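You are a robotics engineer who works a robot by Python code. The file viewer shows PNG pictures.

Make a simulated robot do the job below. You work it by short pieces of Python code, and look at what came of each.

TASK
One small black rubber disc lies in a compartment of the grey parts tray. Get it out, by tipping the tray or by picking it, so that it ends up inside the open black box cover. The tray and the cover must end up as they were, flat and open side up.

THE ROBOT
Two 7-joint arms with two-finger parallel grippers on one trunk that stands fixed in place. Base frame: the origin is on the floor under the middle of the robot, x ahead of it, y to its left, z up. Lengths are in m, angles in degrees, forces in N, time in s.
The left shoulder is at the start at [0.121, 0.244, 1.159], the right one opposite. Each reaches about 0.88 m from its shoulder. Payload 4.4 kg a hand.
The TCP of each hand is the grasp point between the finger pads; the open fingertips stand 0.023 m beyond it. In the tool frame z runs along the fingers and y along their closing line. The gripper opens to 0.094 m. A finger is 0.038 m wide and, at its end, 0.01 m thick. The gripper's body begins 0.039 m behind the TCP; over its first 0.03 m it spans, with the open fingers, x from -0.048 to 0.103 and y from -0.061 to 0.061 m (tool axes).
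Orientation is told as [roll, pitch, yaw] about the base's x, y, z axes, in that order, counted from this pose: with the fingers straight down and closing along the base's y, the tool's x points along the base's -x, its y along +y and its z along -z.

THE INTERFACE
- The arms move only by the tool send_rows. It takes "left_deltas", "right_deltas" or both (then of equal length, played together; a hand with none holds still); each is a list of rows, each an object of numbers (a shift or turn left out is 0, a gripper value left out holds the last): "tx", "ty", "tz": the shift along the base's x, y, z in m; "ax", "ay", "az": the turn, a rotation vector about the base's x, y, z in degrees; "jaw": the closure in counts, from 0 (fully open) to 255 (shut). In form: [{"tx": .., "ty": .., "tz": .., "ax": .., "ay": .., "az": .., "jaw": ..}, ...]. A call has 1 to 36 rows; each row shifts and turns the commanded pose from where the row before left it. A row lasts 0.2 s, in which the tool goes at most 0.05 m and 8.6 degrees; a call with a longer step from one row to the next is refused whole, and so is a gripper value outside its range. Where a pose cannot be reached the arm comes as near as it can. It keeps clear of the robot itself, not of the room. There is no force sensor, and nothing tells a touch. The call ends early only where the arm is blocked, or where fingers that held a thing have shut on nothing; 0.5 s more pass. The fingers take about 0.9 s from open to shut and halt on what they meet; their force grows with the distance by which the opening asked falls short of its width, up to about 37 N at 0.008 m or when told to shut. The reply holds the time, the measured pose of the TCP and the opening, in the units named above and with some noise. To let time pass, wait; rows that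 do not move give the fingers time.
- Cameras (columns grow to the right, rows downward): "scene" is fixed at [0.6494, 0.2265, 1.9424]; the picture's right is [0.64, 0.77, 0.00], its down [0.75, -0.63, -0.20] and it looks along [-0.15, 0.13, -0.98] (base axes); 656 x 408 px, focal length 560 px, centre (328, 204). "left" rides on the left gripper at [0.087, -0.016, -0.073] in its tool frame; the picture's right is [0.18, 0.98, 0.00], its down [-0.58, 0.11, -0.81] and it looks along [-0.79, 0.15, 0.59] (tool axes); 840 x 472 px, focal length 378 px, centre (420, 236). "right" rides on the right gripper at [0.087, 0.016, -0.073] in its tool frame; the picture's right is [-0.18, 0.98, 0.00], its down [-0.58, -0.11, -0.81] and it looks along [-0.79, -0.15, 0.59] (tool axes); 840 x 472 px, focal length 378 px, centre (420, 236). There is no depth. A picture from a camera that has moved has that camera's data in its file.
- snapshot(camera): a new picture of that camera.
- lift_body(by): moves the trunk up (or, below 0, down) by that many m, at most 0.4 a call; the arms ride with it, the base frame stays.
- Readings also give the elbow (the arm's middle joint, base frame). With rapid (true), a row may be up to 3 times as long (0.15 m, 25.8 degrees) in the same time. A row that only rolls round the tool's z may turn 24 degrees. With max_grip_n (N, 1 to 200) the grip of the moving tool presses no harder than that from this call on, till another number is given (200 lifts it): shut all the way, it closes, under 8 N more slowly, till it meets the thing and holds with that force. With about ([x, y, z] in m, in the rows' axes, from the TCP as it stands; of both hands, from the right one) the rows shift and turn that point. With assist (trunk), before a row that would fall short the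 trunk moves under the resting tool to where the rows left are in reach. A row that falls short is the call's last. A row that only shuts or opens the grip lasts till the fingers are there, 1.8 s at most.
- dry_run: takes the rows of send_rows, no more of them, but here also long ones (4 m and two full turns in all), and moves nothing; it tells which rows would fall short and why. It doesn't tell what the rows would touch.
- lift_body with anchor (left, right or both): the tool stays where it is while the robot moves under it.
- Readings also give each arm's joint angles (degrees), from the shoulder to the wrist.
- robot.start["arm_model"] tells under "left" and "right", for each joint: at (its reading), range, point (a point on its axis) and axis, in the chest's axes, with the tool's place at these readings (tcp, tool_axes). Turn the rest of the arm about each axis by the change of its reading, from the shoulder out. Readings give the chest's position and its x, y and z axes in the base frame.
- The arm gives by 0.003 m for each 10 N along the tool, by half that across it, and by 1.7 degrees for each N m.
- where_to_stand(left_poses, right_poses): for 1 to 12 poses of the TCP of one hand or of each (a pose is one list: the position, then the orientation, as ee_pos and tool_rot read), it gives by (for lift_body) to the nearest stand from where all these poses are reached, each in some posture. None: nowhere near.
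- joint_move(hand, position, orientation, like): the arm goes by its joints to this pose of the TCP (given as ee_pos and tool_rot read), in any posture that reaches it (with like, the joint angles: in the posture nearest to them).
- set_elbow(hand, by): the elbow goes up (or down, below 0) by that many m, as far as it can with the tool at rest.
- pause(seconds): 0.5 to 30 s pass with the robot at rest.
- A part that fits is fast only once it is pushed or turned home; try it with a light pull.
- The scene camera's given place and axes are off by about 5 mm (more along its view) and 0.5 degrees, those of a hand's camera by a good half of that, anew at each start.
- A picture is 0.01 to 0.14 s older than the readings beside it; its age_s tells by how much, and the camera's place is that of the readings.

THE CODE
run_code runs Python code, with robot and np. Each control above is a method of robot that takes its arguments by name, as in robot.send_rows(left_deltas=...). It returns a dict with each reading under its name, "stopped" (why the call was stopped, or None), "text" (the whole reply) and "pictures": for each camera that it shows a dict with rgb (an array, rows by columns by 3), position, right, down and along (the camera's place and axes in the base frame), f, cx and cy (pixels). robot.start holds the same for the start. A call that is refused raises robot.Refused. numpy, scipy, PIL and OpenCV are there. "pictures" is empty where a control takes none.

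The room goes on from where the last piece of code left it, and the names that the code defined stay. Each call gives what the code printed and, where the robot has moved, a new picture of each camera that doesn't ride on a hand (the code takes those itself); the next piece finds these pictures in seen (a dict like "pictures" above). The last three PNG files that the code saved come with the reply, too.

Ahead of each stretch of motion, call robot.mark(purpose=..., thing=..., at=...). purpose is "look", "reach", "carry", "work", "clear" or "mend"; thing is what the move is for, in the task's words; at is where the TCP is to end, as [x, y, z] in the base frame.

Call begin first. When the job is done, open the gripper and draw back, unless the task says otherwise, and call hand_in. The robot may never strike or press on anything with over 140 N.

Request:
begin()

```text
The code runs in /workdir/runs/start0.
time_s: 0.0
left_ee_pos: [0.3408, 0.4519, 1.0569]
left_tool_rot: [0.0, 0.1, 0.0]
left_width: 0.0938
left_joint angles: [-21.3, 74.7, 55.7, 139.7, 97.3, -108.1, 34.4]
left_elbow: [0.0536, 0.6116, 1.1087]
right_ee_pos: [0.4387, -0.3089, 1.0623]
right_tool_rot: [0.0, -0.1, 0.1]
right_width: 0.0941
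right_joint angles: [3.4, 127.6, 14.3, 137.2, 114.0, -62.3, 51.8]
right_elbow: [0.2212, -0.539, 1.3737]
trunk travel left (down, up): [-0.169, 0.219]
chest position: [0.1091, -0.0007, 1.1616]
chest axes: [[0.9523, 0.0, -0.305], [0.0, 1.0, 0.0], [0.305, 0.0, 0.9523]]
at 0 s; pictures: scene
```

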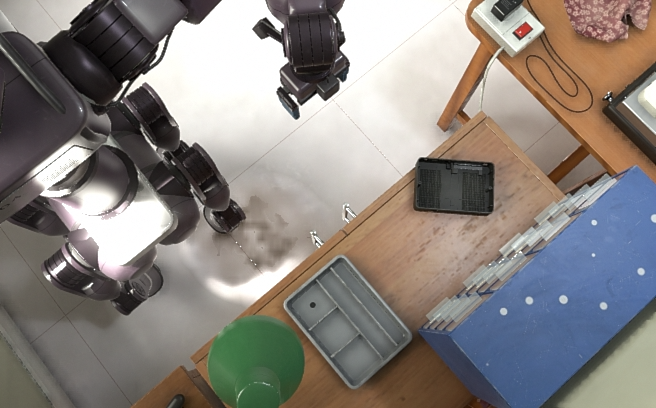

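```python
import numpy as np, cv2
from PIL import Image
print(robot.start.keys())
print(robot.start['text'])
print(robot.start['arm_model'])
P={}
for c in ['scene','left','right']:
    r=robot.snapshot(camera=c)
    p=r['pictures'][c]; P[c]=p
    print(c,{k:v for k,v in p.items() if k!='rgb'})
Image.fromarray(P['scene']['rgb']).crop((240,120,560,408)).resize((1280,1152),Image.BICUBIC).save('s.png')
Image.fromarray(P['left']['rgb']).save('l.png')
Image.fromarray(P['right']['rgb']).save('r.png')
```

```text
dict_keys(['stopped', 'text', 'time_s', 'left_ee_pos', 'left_tool_rot', 'left_width', 'left_joint angles', 'left_elbow', 'right_ee_pos', 'right_tool_rot', 'right_width', 'right_joint angles', 'right_elbow', 'trunk travel left (down, up)', 'chest position', 'chest axes', 'pictures', 'arm_model'])
time_s: 0.0
left_ee_pos: [0.3408, 0.4519, 1.0569]
left_tool_rot: [0.0, 0.1, 0.0]
left_width: 0.0938
left_joint angles: [-21.3, 74.7, 55.7, 139.7, 97.3, -108.1, 34.4]
left_elbow: [0.0536, 0.6116, 1.1087]
right_ee_pos: [0.4387, -0.3089, 1.0623]
right_tool_rot: [0.0, -0.1, 0.1]
right_width: 0.0941
right_joint angles: [3.4, 127.6, 14.3, 137.2, 114.0, -62.3, 51.8]
right_elbow: [0.2212, -0.539, 1.3737]
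trunk travel left (down, up): [-0.169, 0.219]
chest position: [0.1091, -0.0007, 1.1616]
chest axes: [[0.9523, 0.0, -0.305], [0.0, 1.0, 0.0], [0.305, 0.0, 0.9523]]
{'left': {'at': [-21.29, 74.67, 55.73, 139.68, 97.26, -108.08, 34.44], 'range': [[-66.0, 170.0], [-23.0, 147.0], [-147.0, 147.0], [2.0, 144.0], [-164.0, 164.0], [-115.0, 115.0], [-172.0, 172.0]], 'point': [[0.02, 0.1708, 0.0], [0.0121, 0.2443, 0.0014], [-0.0099, 0.3514, -0.0243], [-0.0364, 0.6106, -0.0668], [0.0505, 0.5778, 0.0011], [0.2037, 0.4515, 0.1267], [0.2205, 0.4515, 0.0744]], 'axis': [[0.0, -0.9553, -0.2955], [0.9317, 0.1073, -0.3469], [0.1952, -0.9536, 0.2293], [0.5976, -0.0697, -0.7988], [-0.652, 0.5376, -0.5347], [-0.5385, -0.8248, -0.1726], [-0.3051, -0.0001, 0.9523]], 'slides': [False, False, False, False, False, False, False], 'tcp': [0.2532, 0.4515, -0.0275], 'tool_axes': [[-0.9523, -0.0001, -0.3051], [-0.0002, 1.0, 0.0001], [0.3051, 0.0001, -0.9523]]}, 'right': {'at': [3.39, 127.56, 14.32, 137.16, 114.02, -62.26, 51.78], 'range': [[-66.0, 170.0], [-23.0, 147.0], [-147.0, 147.0], [2.0, 144.0], [-164.0, 164.0], [-115.0, 115.0], [-172.0, 172.0]], 'point': [[0.02, -0.1708, 0.0], [0.0213, -0.2448, 0.0], [0.019, -0.3338, 0.0684], [0.0438, -0.5363, 0.236], [0.1389, -0.4726, 0.2244], [0.2948, -0.3092, 0.1595], [0.3116, -0.3092, 0.1071]], 'axis': [[0.0, -0.9553, 0.2955], [-0.9982, -0.0175, -0.0565], [-0.0206, -0.7929, 0.609], [-0.3007, 0.5859, 0.7526], [0.6634, 0.6954, -0.2762], [0.7482, -0.6186, 0.2398], [0.3052, 0.0, -0.9523]], 'slides': [False, False, False, False, False, False, False], 'tcp': [0.3442, -0.3092, 0.0052], 'tool_axes': [[-0.9523, 0.0, -0.3052], [0.0, 1.0, 0.0], [0.3052, 0.0, -0.9523]]}}
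scene {'position': array([0.6494, 0.2265, 1.9424]), 'right': array([0.6436, 0.7653, 0.    ]), 'down': array([ 0.7503, -0.631 , -0.1972]), 'along': array([-0.1509,  0.1269, -0.9804]), 'f': 560.5, 'cx': 328.0, 'cy': 204.0, 'age_s': 0.094}
left {'position': array([0.255 , 0.4355, 1.1325]), 'right': array([-1.847e-01,  9.828e-01,  6.000e-04]), 'down': array([0.5807, 0.1087, 0.8068]), 'along': array([ 0.7928,  0.1494, -0.5908]), 'f': 378.2, 'cx': 420.0, 'cy': 236.0, 'age_s': 0.047}
right {'position': array([ 0.3514, -0.2924,  1.1335]), 'right': array([ 1.825e-01,  9.832e-01, -5.000e-04]), 'down': array([ 0.5812, -0.1075,  0.8066]), 'along': array([ 0.793 , -0.1474, -0.5911]), 'f': 378.2, 'cx': 420.0, 'cy': 236.0, 'age_s': 0.033}
at 0 s; pictures: s.png, l.png, r.png
```

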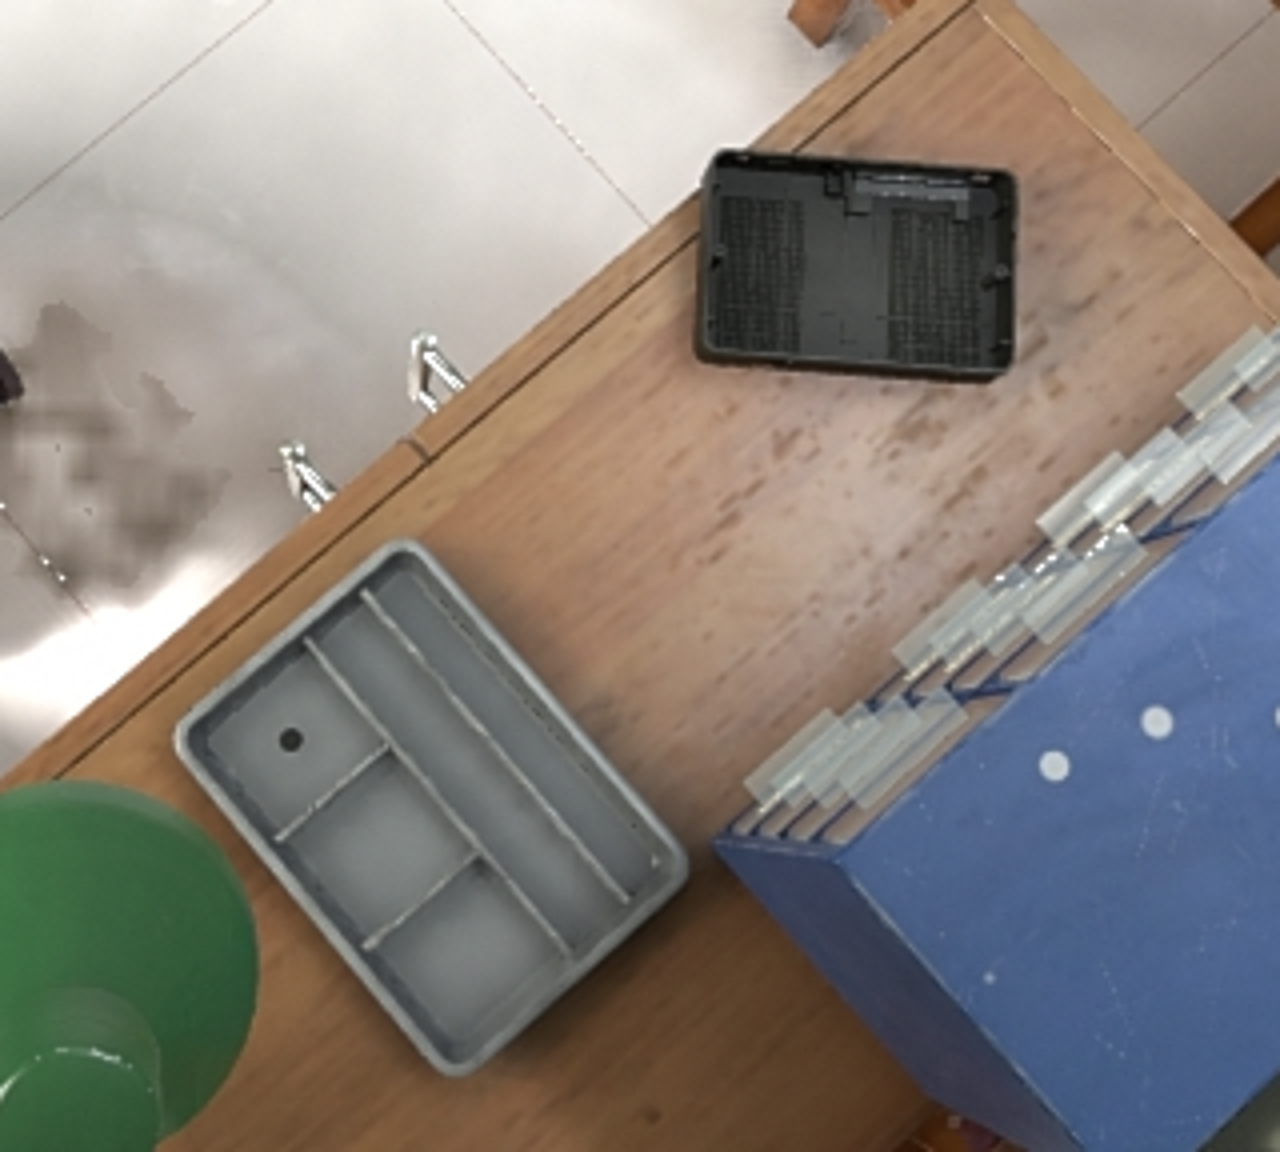

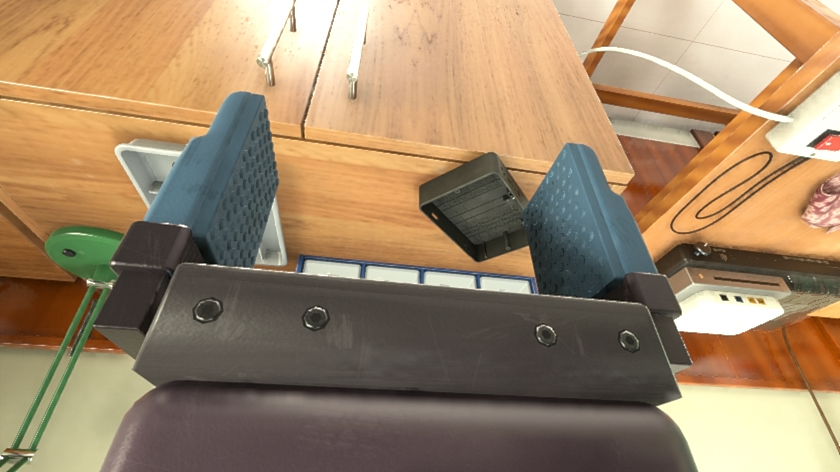

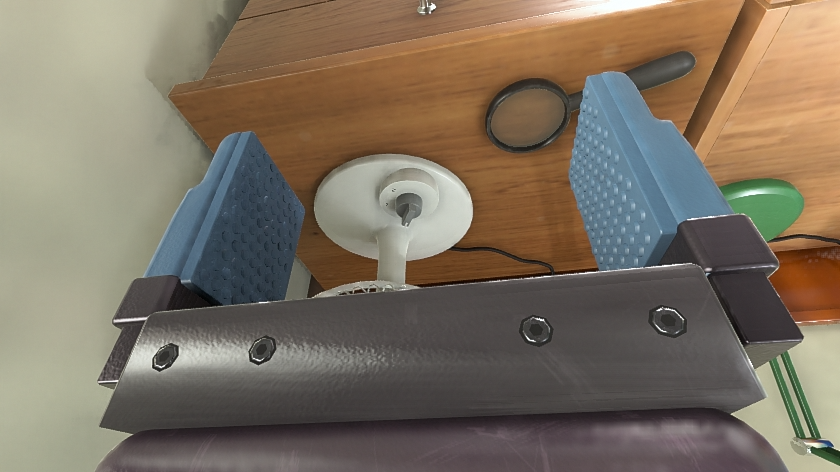

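```python
def ray(p,u,v):
    d=np.array(p['along'])+np.array(p['right'])*(u-p['cx'])/p['f']+np.array(p['down'])*(v-p['cy'])/p['f']
    return np.array(p['position']),d/np.linalg.norm(d)
def onz(p,u,v,z):
    o,d=ray(p,u,v); return o+d*(z-o[2])/d[2]
def proj(p,X):
    d=np.array(X)-p['position']; z=d@p['along']
    return np.array([p['cx']+p['f']*(d@p['right'])/z,p['cy']+p['f']*(d@p['down'])/z]).T
def tri(*obs):
    A=np.zeros((3,3));b=np.zeros(3);rs=[]
    for p,u,v in obs:
        o,d=ray(p,u,v);M=np.eye(3)-np.outer(d,d);A+=M;b+=M@o;rs.append((o,M))
    X=np.linalg.solve(A,b)
    return X,[np.linalg.norm(M@(X-o)) for o,M in rs]
def crop(p,box,s,name,grid=10):
    from PIL import ImageDraw
    im=Image.fromarray(p['rgb']).crop(box); im=im.resize((im.width*s,im.height*s),Image.BICUBIC)
    d=ImageDraw.Draw(im)
    for u in range((box[0]//grid+1)*grid,box[2],grid):
        x=(u+0.5-box[0])*s; d.line([(x,0),(x,8)],fill=(255,255,0)); d.text((x-8,9),str(u),fill=(255,0,0))
    for v in range((box[1]//grid+1)*grid,box[3],grid):
        y=(v+0.5-box[1])*s; d.line([(0,y),(8,y)],fill=(255,255,0)); d.text((10,y-5),str(v),fill=(255,0,0))
    im.save(name)
np.set_printoptions(precision=4,suppress=True)
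crop(P['left'],(30,100,330,320),4,'a.png',20)
crop(P['left'],(400,120,660,300),5,'b.png',20)
crop(P['scene'],(270,240,430,400),7,'c.png')
S=P['scene'];L=P['left']
print('door gap',tri((S,240+425/4-.5,120+463/4-.5),(L,303,139)))
print('tray corner',tri((S,240+175/4,120+738/4),(L,115,147)))
print('tray corner',tri((S,240+688/4,120+870/4),(L,286,264)))
```

```text
door gap (array([0.5471, 0.3598, 0.8002]), [np.float64(0.0003314967084790046), np.float64(0.0003314967084790304)])
tray corner (array([0.5741, 0.1733, 0.824 ]), [np.float64(0.0022329493229022762), np.float64(0.002232949322902167)])
tray corner (array([0.7847, 0.3248, 0.8207]), [np.float64(0.0014184109512114496), np.float64(0.0014184109512115363)])
at 0 s; pictures: a.png, b.png, c.png
```

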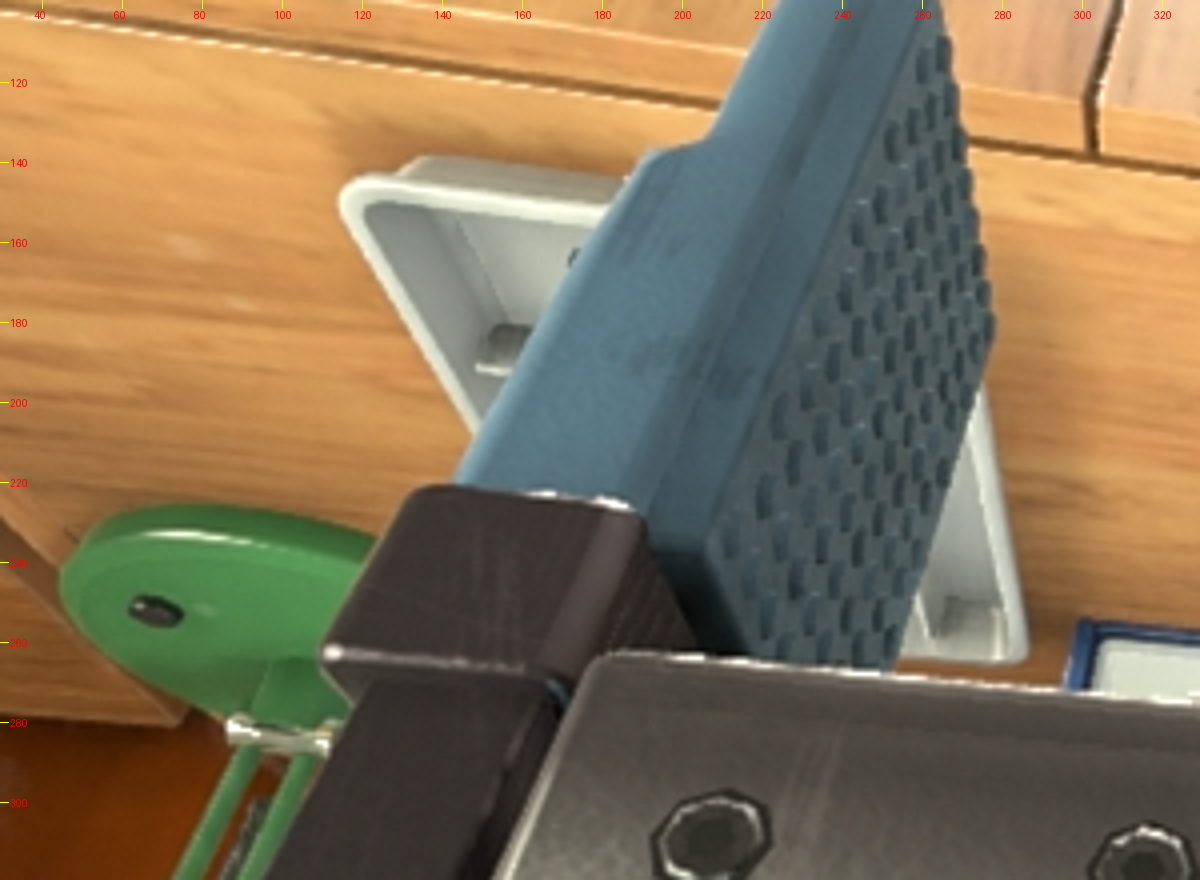

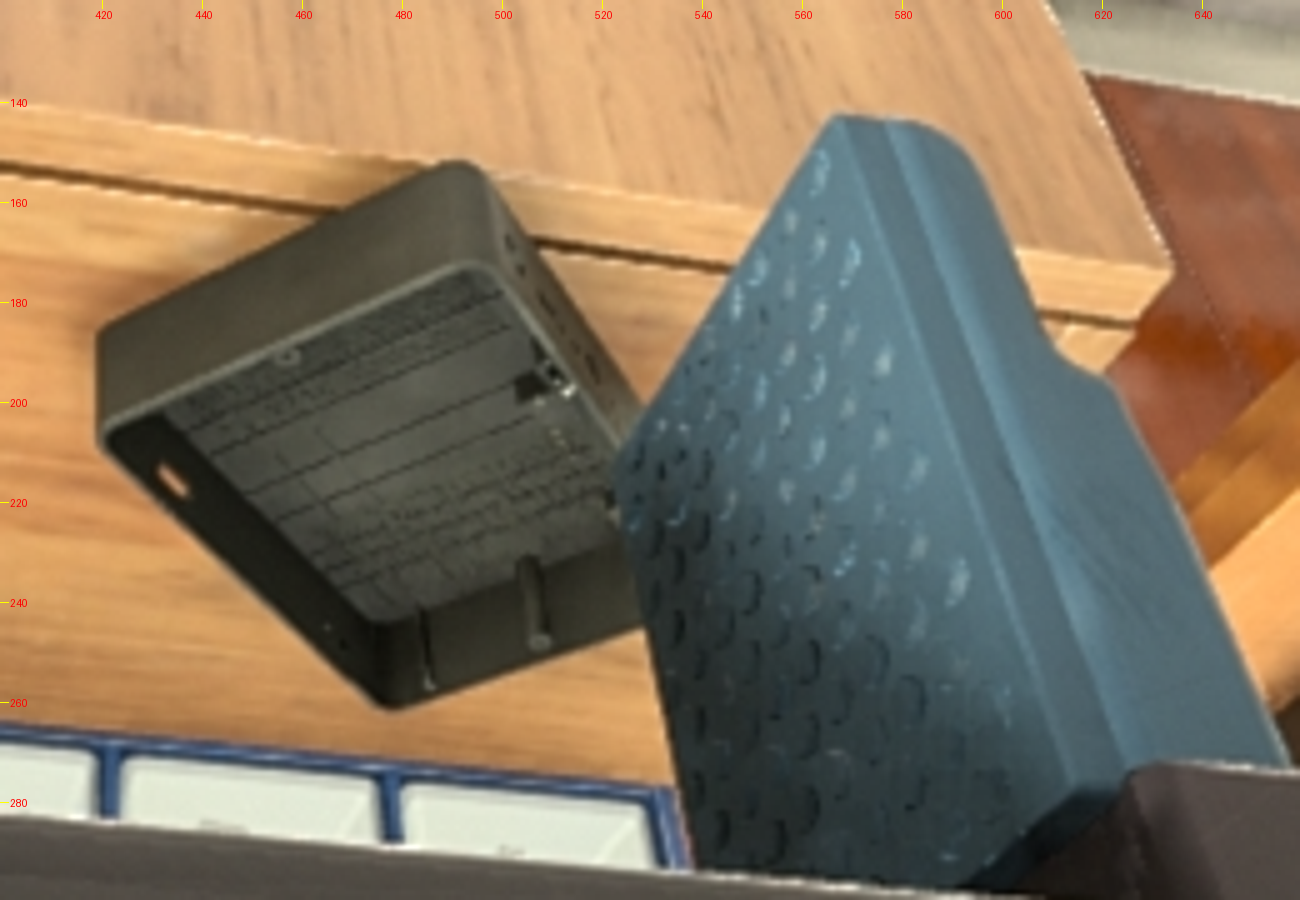

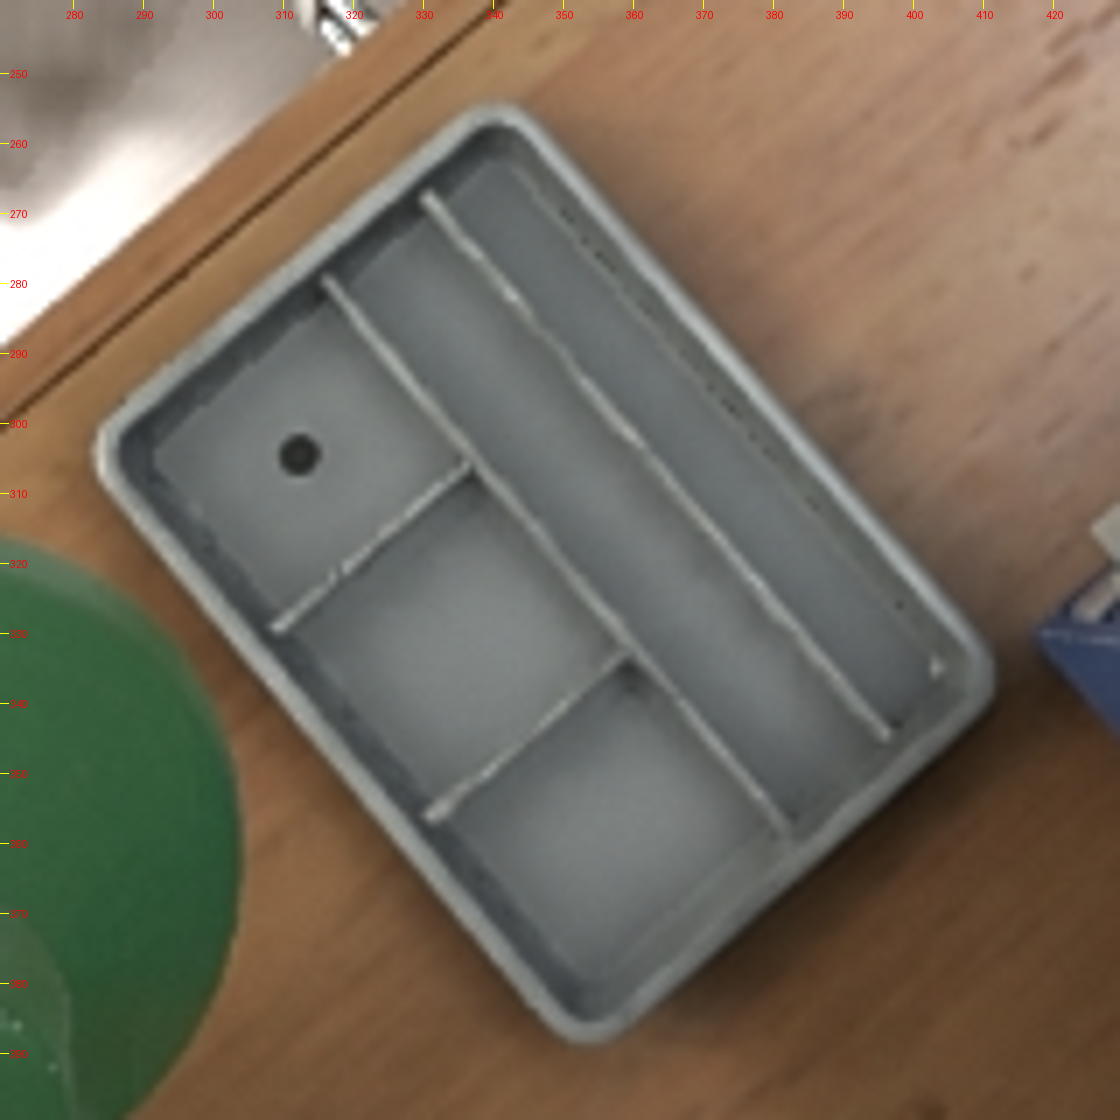

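```python
print('disc',onz(S,312.3,304.4,0.803), 'dia',6*1.16/560)
for n,(u,v) in dict(c1=(283,304),c2=(340,254),c3=(411,336),c4=(353,388),d1=(316,279),d2=(337,306),d3=(309,329),in1=(286,304)).items(): print(n,onz(S,u,v,0.824))
print('floor corner',onz(S,291.5,304,0.802))
print('cover corners')
print(tri((S,240+722/4-.5,120+152/4-.5),(L,493,172)))
print(tri((S,240+700/4-.5,120+358/4-.5),(L,420,207)))
print(tri((S,240+1008/4-.5,120+376/4-.5),(L,477,261)))
print(onz(S,240+1014/4-.5,120+174/4-.5,0.835))
print('cover centre',onz(S,240+858/4-.5,120+265/4-.5,0.835))
print('cover bottom',onz(L,491,152,0.8),onz(L,419,187,0.8))
for z in [0.9,1.0,1.1,1.2,1.3,1.4]:
    a=onz(S,256,362,z); b=onz(S,304,362,z); print('lamp',z,a,np.linalg.norm(a-b), proj(L,a), proj(P['right'],a))
print('lamp base',onz(L,88,254,0.82),onz(L,68,252,0.83))
print('lamp joint',tri((L,17,455),(P['right'],820,445)))
print('drawer',onz(S,419,330,0.8),onz(L,298,255,0.8),onz(L,534,277,0.8))
for z in [0.9,1.0,1.1]: print(onz(S,449,334,z),onz(S,636,167,z))
```

```text
disc [0.6107 0.218  0.803 ] dia 0.012428571428571428
c1 [0.5737 0.1746 0.824 ]
c2 [0.5707 0.324  0.824 ]
c3 [0.7813 0.3263 0.824 ]
c4 [0.7822 0.1772 0.824 ]
d1 [0.578  0.2555 0.824 ]
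d2 [0.645  0.2533 0.824 ]
d3 [0.6435 0.1831 0.824 ]
in1 [0.5775 0.1791 0.824 ]
floor corner [0.5832 0.1866 0.802 ]
cover corners
(array([0.5265, 0.5723, 0.8337]), [np.float64(0.00463814029368754), np.float64(0.0046381402936875454)])
(array([0.5987, 0.4987, 0.8323]), [np.float64(0.0016207465322916038), np.float64(0.0016207465322913455)])
(array([0.7056, 0.6081, 0.8315]), [np.float64(0.001682433938850351), np.float64(0.0016824339388505113)])
[0.6307 0.6832 0.835 ]
cover centre [0.6146 0.5897 0.835 ]
cover bottom [0.5267 0.5693 0.8   ] [0.5984 0.499  0.8   ]
lamp 0.9 [0.6272 0.0763 0.9   ] 0.08616368923459124 [ -1.2759 225.5208] [936.496  151.3422]
lamp 1.0 [0.6293 0.0907 1.    ] 0.07789779425813402 [-57.0377 321.3219] [1085.7366  255.7226]
lamp 1.1 [0.6315 0.1051 1.1   ] 0.06963189928167664 [-135.7609  456.5713] [1331.9432  427.9221]
lamp 1.2 [0.6336 0.1195 1.2   ] 0.06136600430521927 [-255.3046  661.9523] [1815.0916  765.8413]
lamp 1.3 [0.6357 0.1339 1.3   ] 0.05310010932876195 [-458.5326 1011.1061] [3194.4501 1730.5792]
lamp 1.4 [0.6378 0.1483 1.4   ] 0.044834214352304586 [-880.6355 1736.2958] [39849.9708 27367.8393]
lamp base [0.8103 0.0353 0.82  ] [0.792  0.0225 0.83  ]
lamp joint (array([0.878 , 0.0432, 1.0744]), [np.float64(0.0003057377558174494), np.float64(0.00030573775581775)])
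drawer [0.7857 0.3484 0.8   ] [0.7875 0.3375 0.8   ] [0.7837 0.7378 0.8   ]
[0.814  0.3746 0.9   ] [0.8145 0.8613 0.9   ]
[0.7982 0.3604 1.    ] [0.7987 0.8004 1.    ]
[0.7824 0.3462 1.1   ] [0.7828 0.7395 1.1   ]
at 0 s; pictures: none, as the robot has not moved
```

```python
from scipy.spatial.transform import Rotation as Ro
crop(S,(190,300,330,408),8,'a.png')
th=np.linspace(0,2*np.pi,72)
for z in [0.95,1.0,1.02,1.04,1.06,1.08,1.1,1.15]:
    pts=np.array([onz(S,256+48*np.cos(t),362+47*np.sin(t),z) for t in th])
    uv=proj(L,pts); i=uv[:,0].argmax()
    print(z,uv[i],pts[:,1].max())
print('hinge',onz(L,100,283,0.85))
R0=np.diag([-1.,1,-1])
def Rtool(rot): return Ro.from_euler('xyz',rot,degrees=True).as_matrix()@R0
st=robot.start
Rt=Rtool(st['left_tool_rot']); T=np.array(st['left_ee_pos'])
def ony(p,u,v,y,Rt,T):
    o,d=ray(p,u,v); o=Rt.T@(o-T); d=Rt.T@d
    return o+d*(y-o[1])/d[1]
for uv in [(567,143),(522,213),(537,290),(615,278)]: print(uv,ony(L,*uv,0.047,Rt,T))
for uv in [(263,96),(278,180),(252,266),(206,237)]: print(uv,ony(L,*uv,-0.047,Rt,T))
crop(L,(0,220,200,472),4,'b.png',20)
crop(S,(140,0,380,140),5,'c.png',20)
```

```text
0.95 [ 81.4323 293.8703] 0.1634999570605058
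1.0 [ 57.549  342.9192] 0.16667408256128644
1.02 [ 46.9338 363.7459] 0.16794373276159869
1.04 [ 35.576  386.0295] 0.16921338296191094
1.06 [ 23.395  409.9282] 0.1704830331622232
1.08 [ 10.2979 435.6243] 0.17175268336253546
1.1 [ -3.8228 463.3285] 0.1730223335628477
1.15 [-44.0114 542.7337] 0.17619645906362835
hinge [0.8425 0.0508 0.85  ]
(567, 143) [0.0131 0.047  0.0235]
(522, 213) [-0.0242  0.047   0.0238]
(537, 290) [-0.0248  0.047  -0.0114]
(615, 278) [ 0.0135  0.047  -0.0281]
(263, 96) [ 0.0187 -0.047   0.0155]
(278, 180) [-0.015  -0.047   0.0166]
(252, 266) [-0.0153 -0.047  -0.0177]
(206, 237) [ 0.0182 -0.047  -0.0312]
at 0 s; pictures: a.png, b.png, c.png
```

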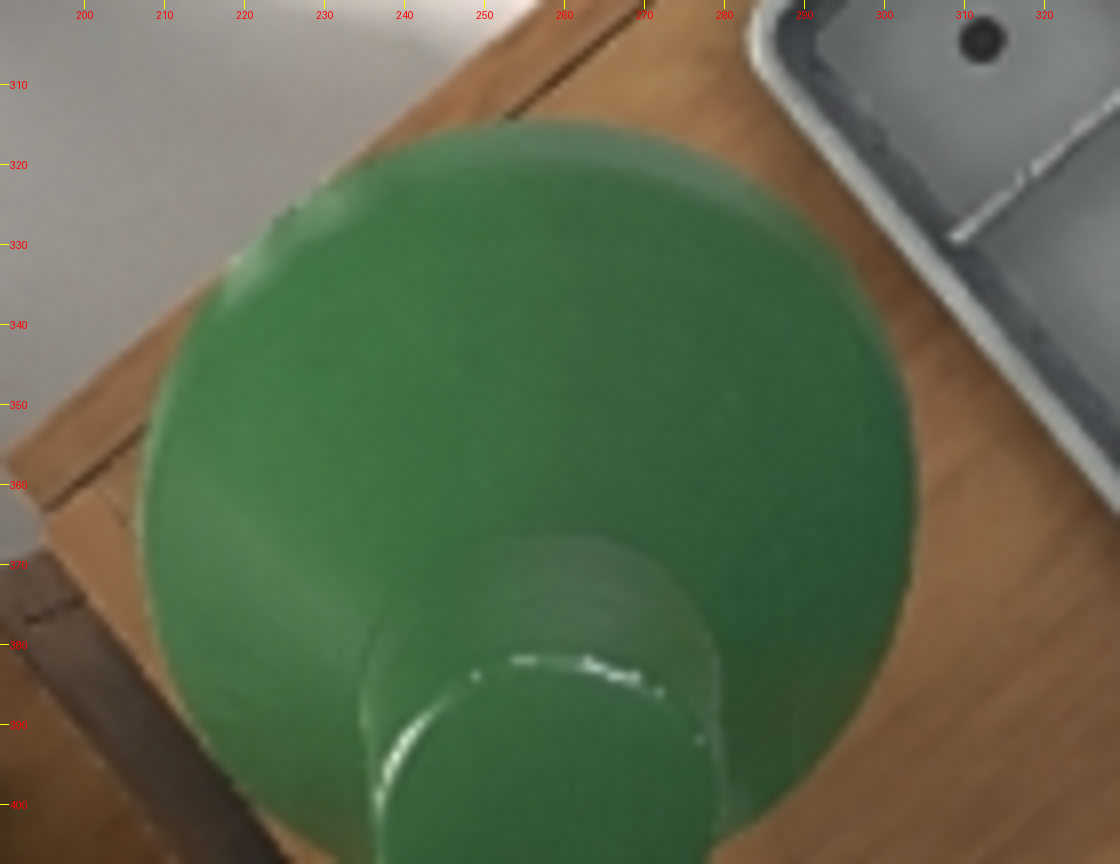

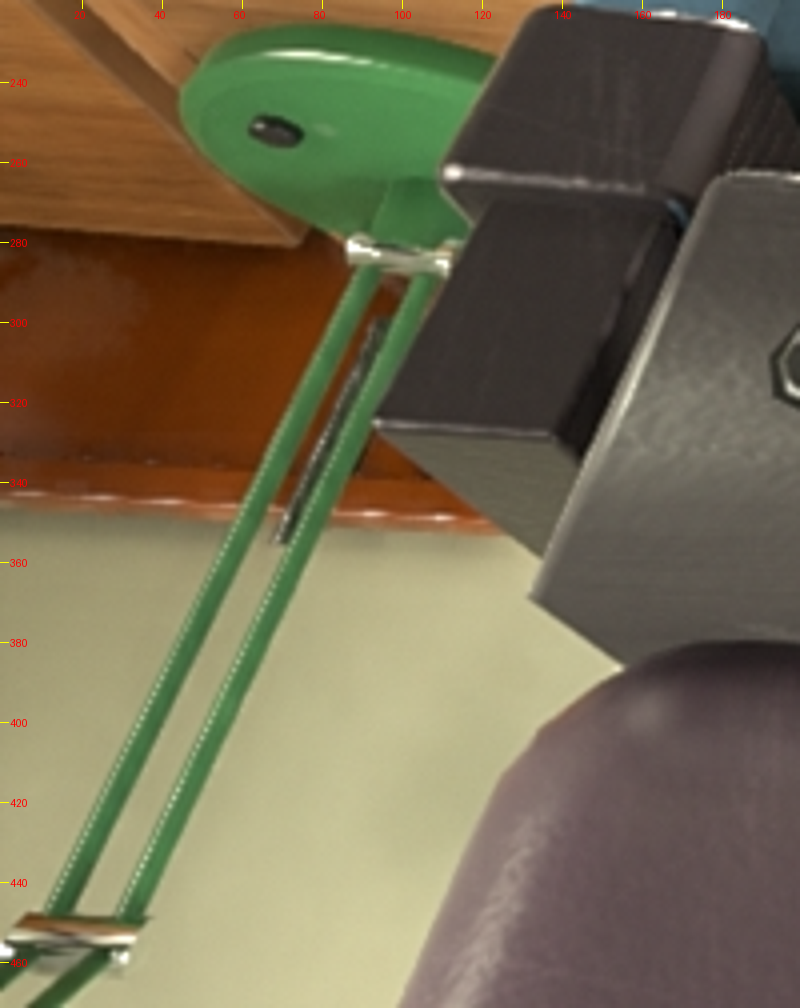

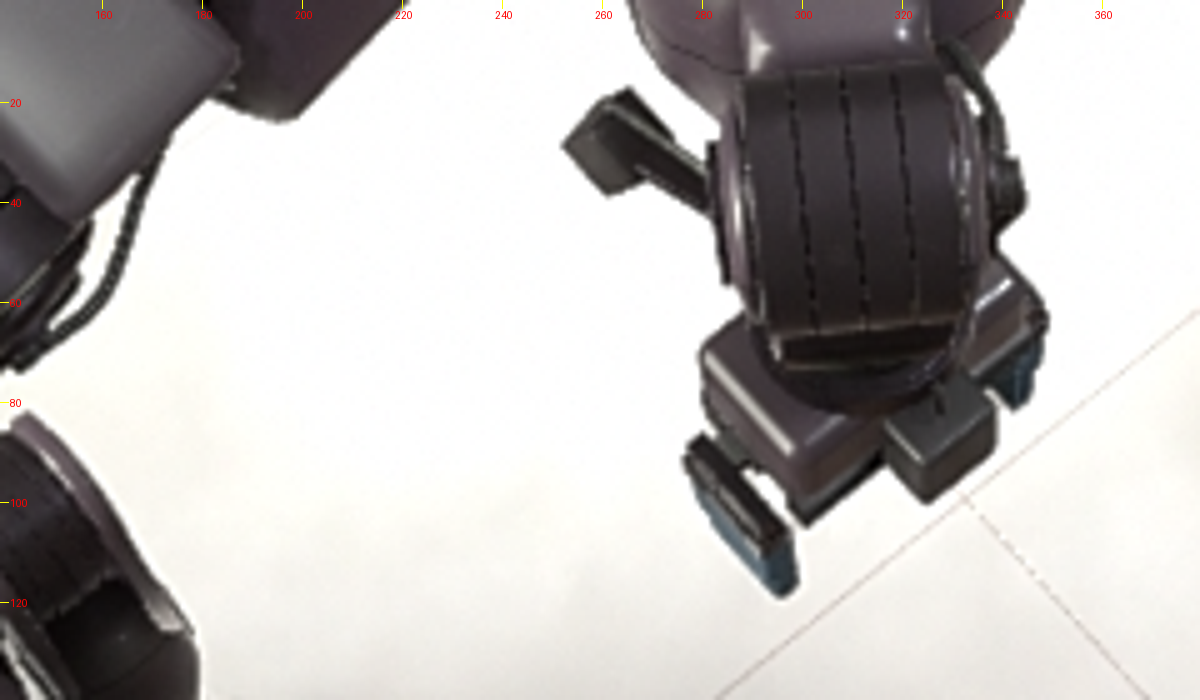

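```python
def path_rows(pts,n,rot=(0,0,0),jaw=None,ease=True):
    # Bezier through control points, eased by arc length
    pts=np.array(pts,float)
    t=np.linspace(0,1,400)
    from scipy.special import comb
    k=len(pts)-1
    B=sum(comb(k,i)*((1-t)**(k-i)*t**i)[:,None]*pts[i] for i in range(k+1))
    s=np.r_[0,np.cumsum(np.linalg.norm(np.diff(B,axis=0),axis=1))]
    w=np.ones(n)
    if ease and n>=3:
        m=min(3,n//2)
        for i in range(m): w[i]=w[-1-i]=(i+1)/(m+1)
    f=np.r_[0,np.cumsum(w)/w.sum()]
    Q=np.stack([np.interp(f*s[-1],s,B[:,j]) for j in range(3)],1)
    rows=[]
    for i in range(n):
        d=Q[i+1]-Q[i]; a=np.array(rot)*(f[i+1]-f[i])
        r=dict(tx=float(d[0]),ty=float(d[1]),tz=float(d[2]),ax=float(a[0]),ay=float(a[1]),az=float(a[2]))
        if jaw is not None: r['jaw']=float(round(jaw[0]+(jaw[1]-jaw[0])*min(1,f[i+1]*1.3)))
        rows.append(r)
    return rows
T0=np.array(robot.start['left_ee_pos'])
A=np.array([0.575,0.245,0.905])
rows=path_rows([T0,A],12,jaw=(0,182))
print(robot.dry_run(left_deltas=rows)['text'])
rows2=rows+path_rows([A,[0.611,0.218,0.875],[0.611,0.218,0.826]],5)
print(robot.dry_run(left_deltas=rows2)['text'])
rows3=rows2+[dict(tz=0.045)]+path_rows([[0.611,0.218,0.871],[0.611,0.4,0.93],[0.615,0.59,0.88]],12)+[dict(tz=-0.05)]
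print(robot.dry_run(left_deltas=rows3)['text'])
```

```text
every row is in reach
left hand would fall short: row 13, 14, 15, 16, 17 (row 13: joint 1, 2 at its end (1 is at the shoulder); short by 0.01 m and 0.0 degrees; another posture of the arm reaches the last pose; with assist the robot looks for a place from which the rows are in reach)
left hand would fall short: row 13, 14, 15, 16, 17 (row 13: joint 1, 2 at its end (1 is at the shoulder); short by 0.01 m and 0.0 degrees; another posture of the arm reaches the last pose; with assist the robot looks for a place from which the rows are in reach)
at 0 s; pictures: scene
```

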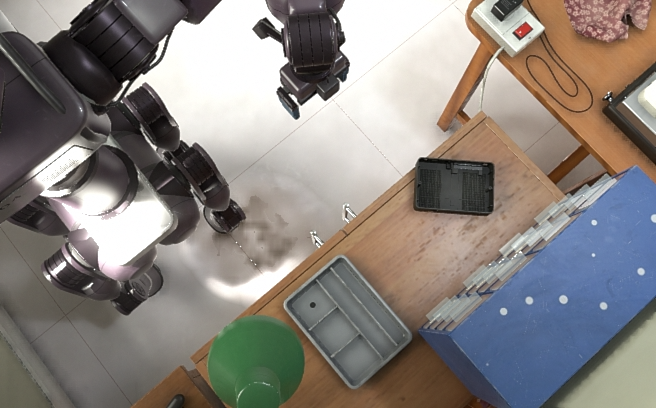

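```python
from scipy.optimize import least_squares
M=robot.start['arm_model']['left']
Cp=np.array(st['chest position']); Ca=np.array(st['chest axes']).T
def fk(q,Cp=Cp,Ca=Ca):
    R=np.eye(3); t=np.zeros(3); pts=[]
    for i in range(7):
        p=np.array(M['point'][i]); a=np.array(M['axis'][i]); a=a/np.linalg.norm(a)
        pts.append(Cp+Ca@(R@p+t))
        Ri=Ro.from_rotvec(a*np.radians(q[i]-M['at'][i])).as_matrix()
        t=R@(p-Ri@p)+t; R=R@Ri
    return Cp+Ca@(R@np.array(M['tcp'])+t), Ca@R@np.array(M['tool_axes']).T, np.array(pts)
print(fk(M['at']))
lo,hi=np.array(M['range']).T
def ik(T,Rg,q0,ez=None):
    def f(q):
        t,R,p=fk(q)
        r=[*(t-T)*100,*Ro.from_matrix(R@Rg.T).as_rotvec()*20,*(q-q0)*1e-4]
        if ez is not None: r.append((p[3][2]-ez)*3)
        return r
    s=least_squares(f,np.clip(q0,lo+.1,hi-.1),bounds=(lo,hi)); t,R,p=fk(s.x)
    return s.x,np.linalg.norm(t-T),p[3]
G=np.array([0.611,0.218,0.826])
for ez in [0.9,0.95,1.0,1.05,1.1,1.15,1.2,1.25,1.3]:
    q,e,el=ik(G,R0,np.array(M['at']),ez); print(ez,q.round(1),round(e,4),el)
print(robot.where_to_stand(left_poses=[[0.611,0.218,0.826,0,0,0],[0.615,0.59,0.83,0,0,0]])['text'])
```

```text
(array([0.3418, 0.4508, 1.0582]), array([[-0.9999, -0.0002,  0.0001],
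       [-0.0001,  1.    ,  0.0001],
       [-0.0001,  0.0002, -0.9999]]), array([[0.1281, 0.1701, 1.1555],
       [0.121 , 0.2436, 1.1592],
       [0.0923, 0.3507, 1.1415],
       [0.0541, 0.6099, 1.1091],
       [0.1575, 0.5771, 1.1472],
       [0.3417, 0.4508, 1.2201],
       [0.3418, 0.4508, 1.1652]]))
0.9 [  45.3   38.3  -24.5  103.4   47.3 -108.3   42.4] 0.0 [0.3479 0.4266 0.9   ]
0.95 [ 50.9  47.5 -36.4 103.7  57.2 -99.1  49.7] 0.0 [0.3681 0.463  0.95  ]
1.0 [ 58.1  54.5 -48.6 104.1  64.6 -90.3  54.7] 0.0 [0.3877 0.4834 1.    ]
1.05 [ 67.1  59.6 -62.1 104.4  70.7 -81.4  58.3] 0.0 [0.4069 0.4918 1.0499]
1.1 [ 77.8  62.7 -77.2 104.6  76.2 -72.3  61.1] 0.0 [0.426  0.4894 1.0999]
1.15 [ 89.8  63.5 -93.7 104.7  81.6 -62.8  63.1] 0.0 [0.445  0.4762 1.1499]
1.2 [ 102.4   61.3 -111.1  104.5   87.7  -52.4   64.3] 0.0 [0.4639 0.4501 1.1999]
1.25 [ 114.6   55.6 -129.1  104.1   96.2  -40.1   63.7] 0.0 [0.4827 0.406  1.2499]
1.3 [ 125.    45.2 -147.   103.7  112.4  -25.6   56.8] 0.0 [0.4987 0.3361 1.2943]
by: -0.1
at 0 s; pictures: scene
```

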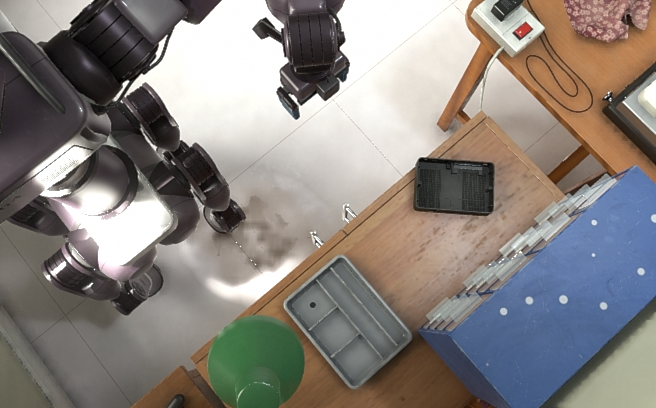

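```python
tail=path_rows([A,[0.611,0.218,0.875],[0.611,0.218,0.826]],5)+[dict(tz=0.045)]+path_rows([[0.611,0.218,0.871],[0.611,0.4,0.93],[0.615,0.59,0.88]],12)+[dict(tz=-0.05)]
for mid in [[0.40,0.30,0.93],[0.38,0.25,0.92],[0.42,0.42,0.90],[0.35,0.35,0.9],[0.42,0.28,1.0],[0.55,0.42,0.95]]:
    r=robot.dry_run(left_deltas=path_rows([T0,mid,A],13)+tail)
    print(mid,r['text'])
print({k:v for k,v in r.items() if k!='pictures'})
q0=np.array(M['at'])
for ez in [0.95,1.0,1.05]:
    q1,e,el=ik(np.array([0.54,0.28,0.93]),R0,np.array([50,50,-40,110,60,-95,50.]),ez); print(q1.round(1),e,el)
    for s in np.linspace(0,1,6):
        t,R,p=fk(q0+(q1-q0)*s); print('  ',t,Ro.from_matrix(R@R0.T).as_rotvec(degrees=True).round(0),p[3])
```

```text
[0.4, 0.3, 0.93] every row is in reach
[0.38, 0.25, 0.92] left hand would fall short: row 14, 15, 16, 17, 18 (row 14: joint 1, 2 at its end (1 is at the shoulder); short by 0.01 m and 0.0 degrees; another posture of the arm reaches the last pose; with assist the robot looks for a place from which the rows are in reach)
[0.42, 0.42, 0.9] every row is in reach
[0.35, 0.35, 0.9] every row is in reach
[0.42, 0.28, 1.0] every row is in reach
[0.55, 0.42, 0.95] every row is in reach
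{'stopped': None, 'text': 'every row is in reach', 'every row is in reach': ''}
[  41.6   53.7  -15.9  122.4   65.6 -115.    51.1] 6.382269328441515e-06 [0.3174 0.51   0.9578]
   [0.3418 0.4508 1.0582] [ 0. -0.  0.] [0.0541 0.6099 1.1091]
   [0.3743 0.4483 1.022 ] [-3. -0.  4.] [0.085  0.6042 1.0576]
   [0.4138 0.4287 0.9868] [-5.  0.  6.] [0.1301 0.5918 1.013 ]
   [0.4575 0.3919 0.9577] [-6.  1.  6.] [0.1867 0.5721 0.9794]
   [0.501  0.3407 0.9383] [-4.  1.  4.] [0.2507 0.5447 0.9603]
   [0.54 0.28 0.93] [-0. -0. -0.] [0.3174 0.51   0.9578]
[  44.8   61.1  -23.   122.6   70.7 -107.2   54.5] 7.800278693021805e-09 [0.3221 0.534  1.    ]
   [0.3418 0.4508 1.0582] [ 0. -0.  0.] [0.0541 0.6099 1.1091]
   [0.3789 0.4405 1.0223] [-4. -0.  3.] [0.0916 0.6067 1.0645]
   [0.4206 0.4157 0.9891] [-6.  0.  5.] [0.1404 0.5977 1.0286]
   [0.4636 0.3778 0.9617] [-7.  1.  4.] [0.1977 0.5825 1.0044]
   [0.5042 0.3306 0.942 ] [-5.  1.  3.] [0.2596 0.5611 0.9945]
   [0.54 0.28 0.93] [ 0. -0. -0.] [0.3221 0.534  1.    ]
[ 50.4  68.8 -32.7 122.9  75.5 -98.3  57.3] 5.662013576563598e-09 [0.3287 0.5522 1.05  ]
   [0.3418 0.4508 1.0582] [ 0. -0.  0.] [0.0541 0.6099 1.1091]
   [0.3845 0.431  1.0221] [-5. -0.  2.] [0.0999 0.609  1.071 ]
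   [0.4287 0.3994 0.9904] [-7.  0.  3.] [0.154  0.6024 1.0445]
   [0.4706 0.3598 0.9647] [-7.  1.  2.] [0.2128 0.5903 1.0316]
   [0.5078 0.3177 0.9447] [-5.  1.  1.] [0.2724 0.5732 1.0334]
   [0.54 0.28 0.93] [ 0. -0. -0.] [0.3287 0.5522 1.05  ]
at 0 s; pictures: scene
```

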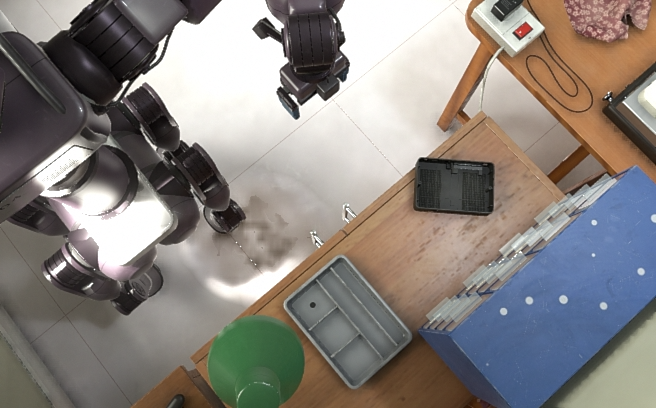

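```python
A=np.array([0.555,0.262,0.915])
q1,e,el=ik(A,R0,np.array([50,50,-40,110,60,-95,50.]),1.03); print(q1,e,el)
robot.mark(purpose='reach',thing='small black rubber disc',at=A.tolist())
r=robot.joint_move(hand='left',position=A.tolist(),orientation=[0,0,0],like=q1.tolist())
print(r['text'])
s=robot.snapshot(camera='left'); L1=s['pictures']['left']; r1=r
print({k:v for k,v in L1.items() if k!='rgb'})
Image.fromarray(L1['rgb']).resize((1680,944),Image.BICUBIC).save('l.png')
print(proj(L1,[0.6107,0.218,0.803]))
```

```text
[ 51.9334  64.1657 -34.6226 119.8362  72.3449 -99.4015  57.3875] 4.384282934716425e-09 [0.3449 0.5342 1.03  ]
time_s: 4.0
left_ee_pos: [0.5549, 0.2619, 0.9167]
left_tool_rot: [0.1, 0.0, 0.1]
left_width: 0.0938
left_joint angles: [51.9, 63.9, -34.3, 120.0, 72.2, -99.9, 57.6]
left_elbow: [0.3438, 0.5338, 1.0297]
right_ee_pos: [0.4382, -0.3089, 1.0627]
right_tool_rot: [0.0, -0.2, 0.1]
right_width: 0.0941
right_joint angles: [3.8, 127.3, 14.2, 137.2, 114.0, -62.5, 51.9]
right_elbow: [0.2228, -0.5375, 1.3707]
trunk travel left (down, up): [-0.169, 0.219]
chest position: [0.1091, -0.0007, 1.1611]
chest axes: [[0.952, 0.0, -0.3061], [0.0, 1.0, 0.0], [0.3061, 0.0, 0.952]]
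{'position': array([0.4685, 0.2463, 0.9901]), 'right': array([-0.1869,  0.9824,  0.0013]), 'down': array([0.5805, 0.1093, 0.8069]), 'along': array([ 0.7925,  0.1516, -0.5907]), 'f': 378.2, 'cx': 420.0, 'cy': 236.0, 'age_s': 0.028}
[325.6374 112.4509]
at 4 s; pictures: scene, l.png
```

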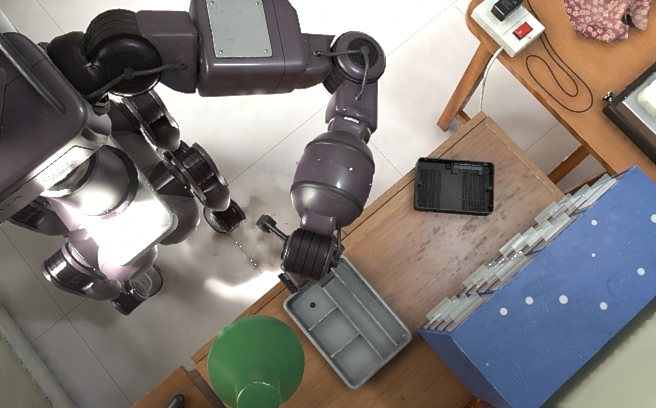

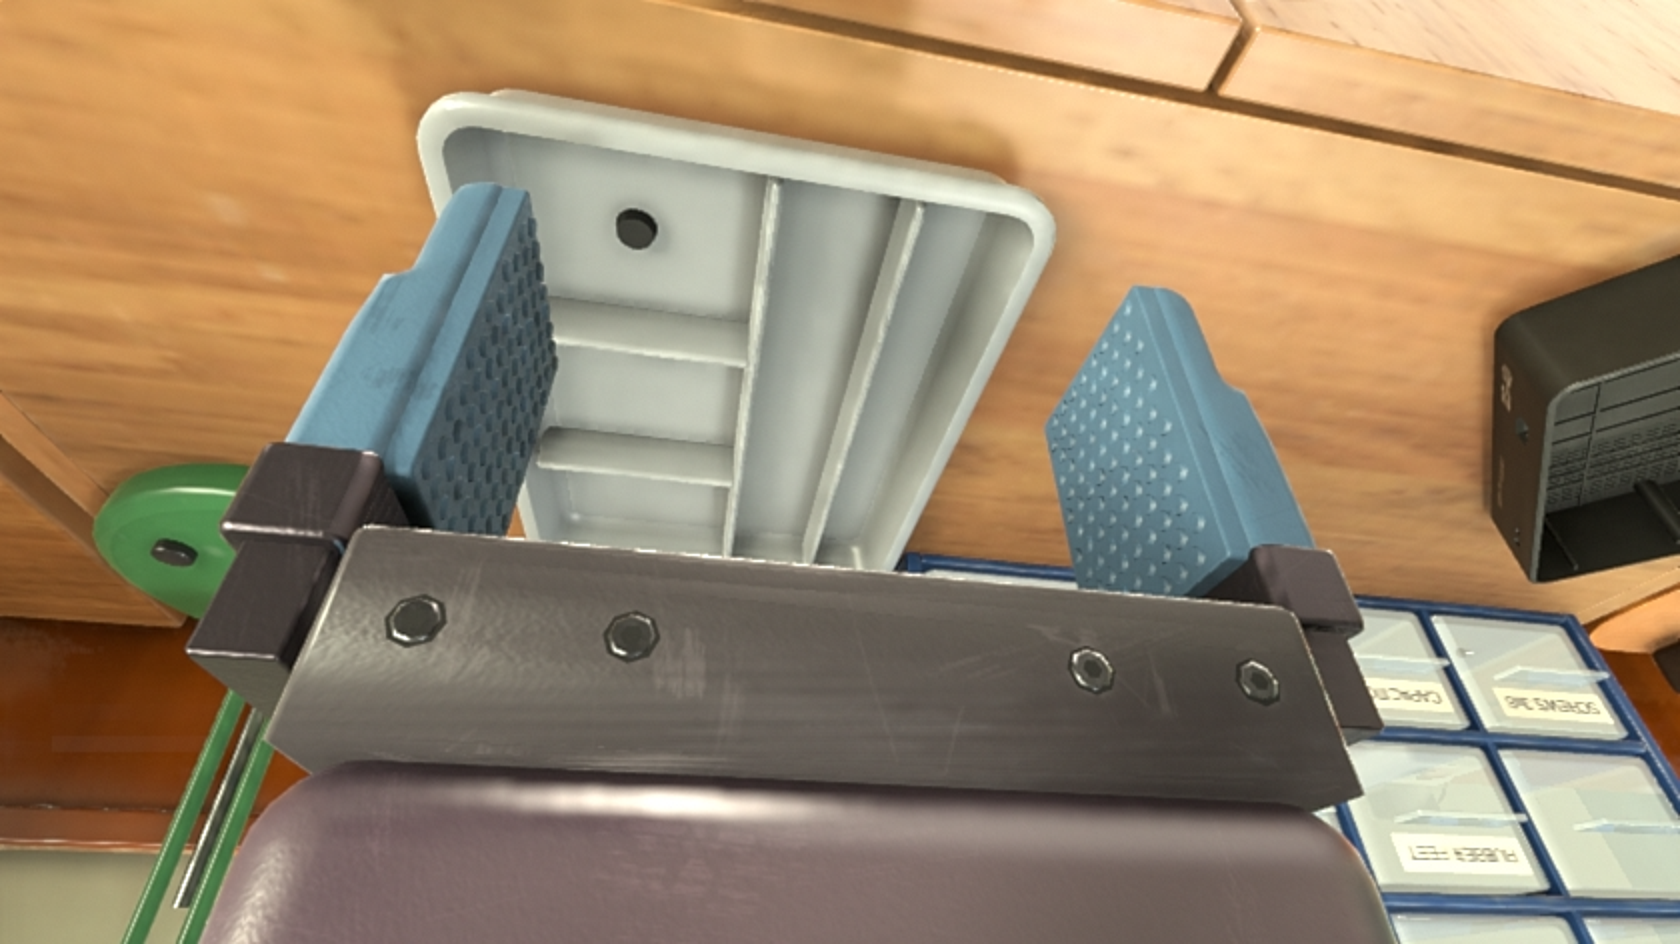

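```python
def avgshot(cam,n=5):
    ps=[robot.snapshot(camera=cam)['pictures'][cam] for _ in range(n)]
    p=dict(ps[0]); p['rgb']=np.mean([q['rgb'] for q in ps],0).round().astype(np.uint8)
    for k in ['position','right','down','along']: p[k]=np.mean([q[k] for q in ps],0)
    print('pos sd',np.std([q['position'] for q in ps],0))
    return p
print(s['text'])
L1=avgshot('left'); S1=avgshot('scene')
crop(L1,(220,70,410,200),7,'a.png')
crop(L1,(500,120,630,240),8,'b.png')
print(tri((S,312.3,304.4),(L1,317.5,116)))
print(tri((L,303,139),(L1,604,47)),tri((S,345.75,235.25),(L1,604,47)))
print(tri((L,68,252),(L1,87,276)))
print(tri((L,420,207),(L1,775,200)))
print(tri((L,477,261),(L1,767,290)))
```

```text
taken
pos sd [0. 0. 0.]
pos sd [0. 0. 0.]
(array([0.6104, 0.2161, 0.8081]), [np.float64(0.001954909563227069), np.float64(0.0019549095632270712)])
(array([0.5491, 0.3586, 0.7969]), [np.float64(0.0006027276438894889), np.float64(0.0006027276438893764)]) (array([0.5478, 0.3595, 0.7965]), [np.float64(0.0013947781546209705), np.float64(0.001394778154620915)])
(array([0.7915, 0.0233, 0.8299]), [np.float64(0.000568238411521325), np.float64(0.0005682384115210658)])
(array([0.6028, 0.5011, 0.83  ]), [np.float64(0.000599368663201672), np.float64(0.0005993686632018319)])
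(array([0.706 , 0.6066, 0.8304]), [np.float64(0.00030970239043489646), np.float64(0.0003097023904349881)])
at 4 s; pictures: a.png, b.png
```

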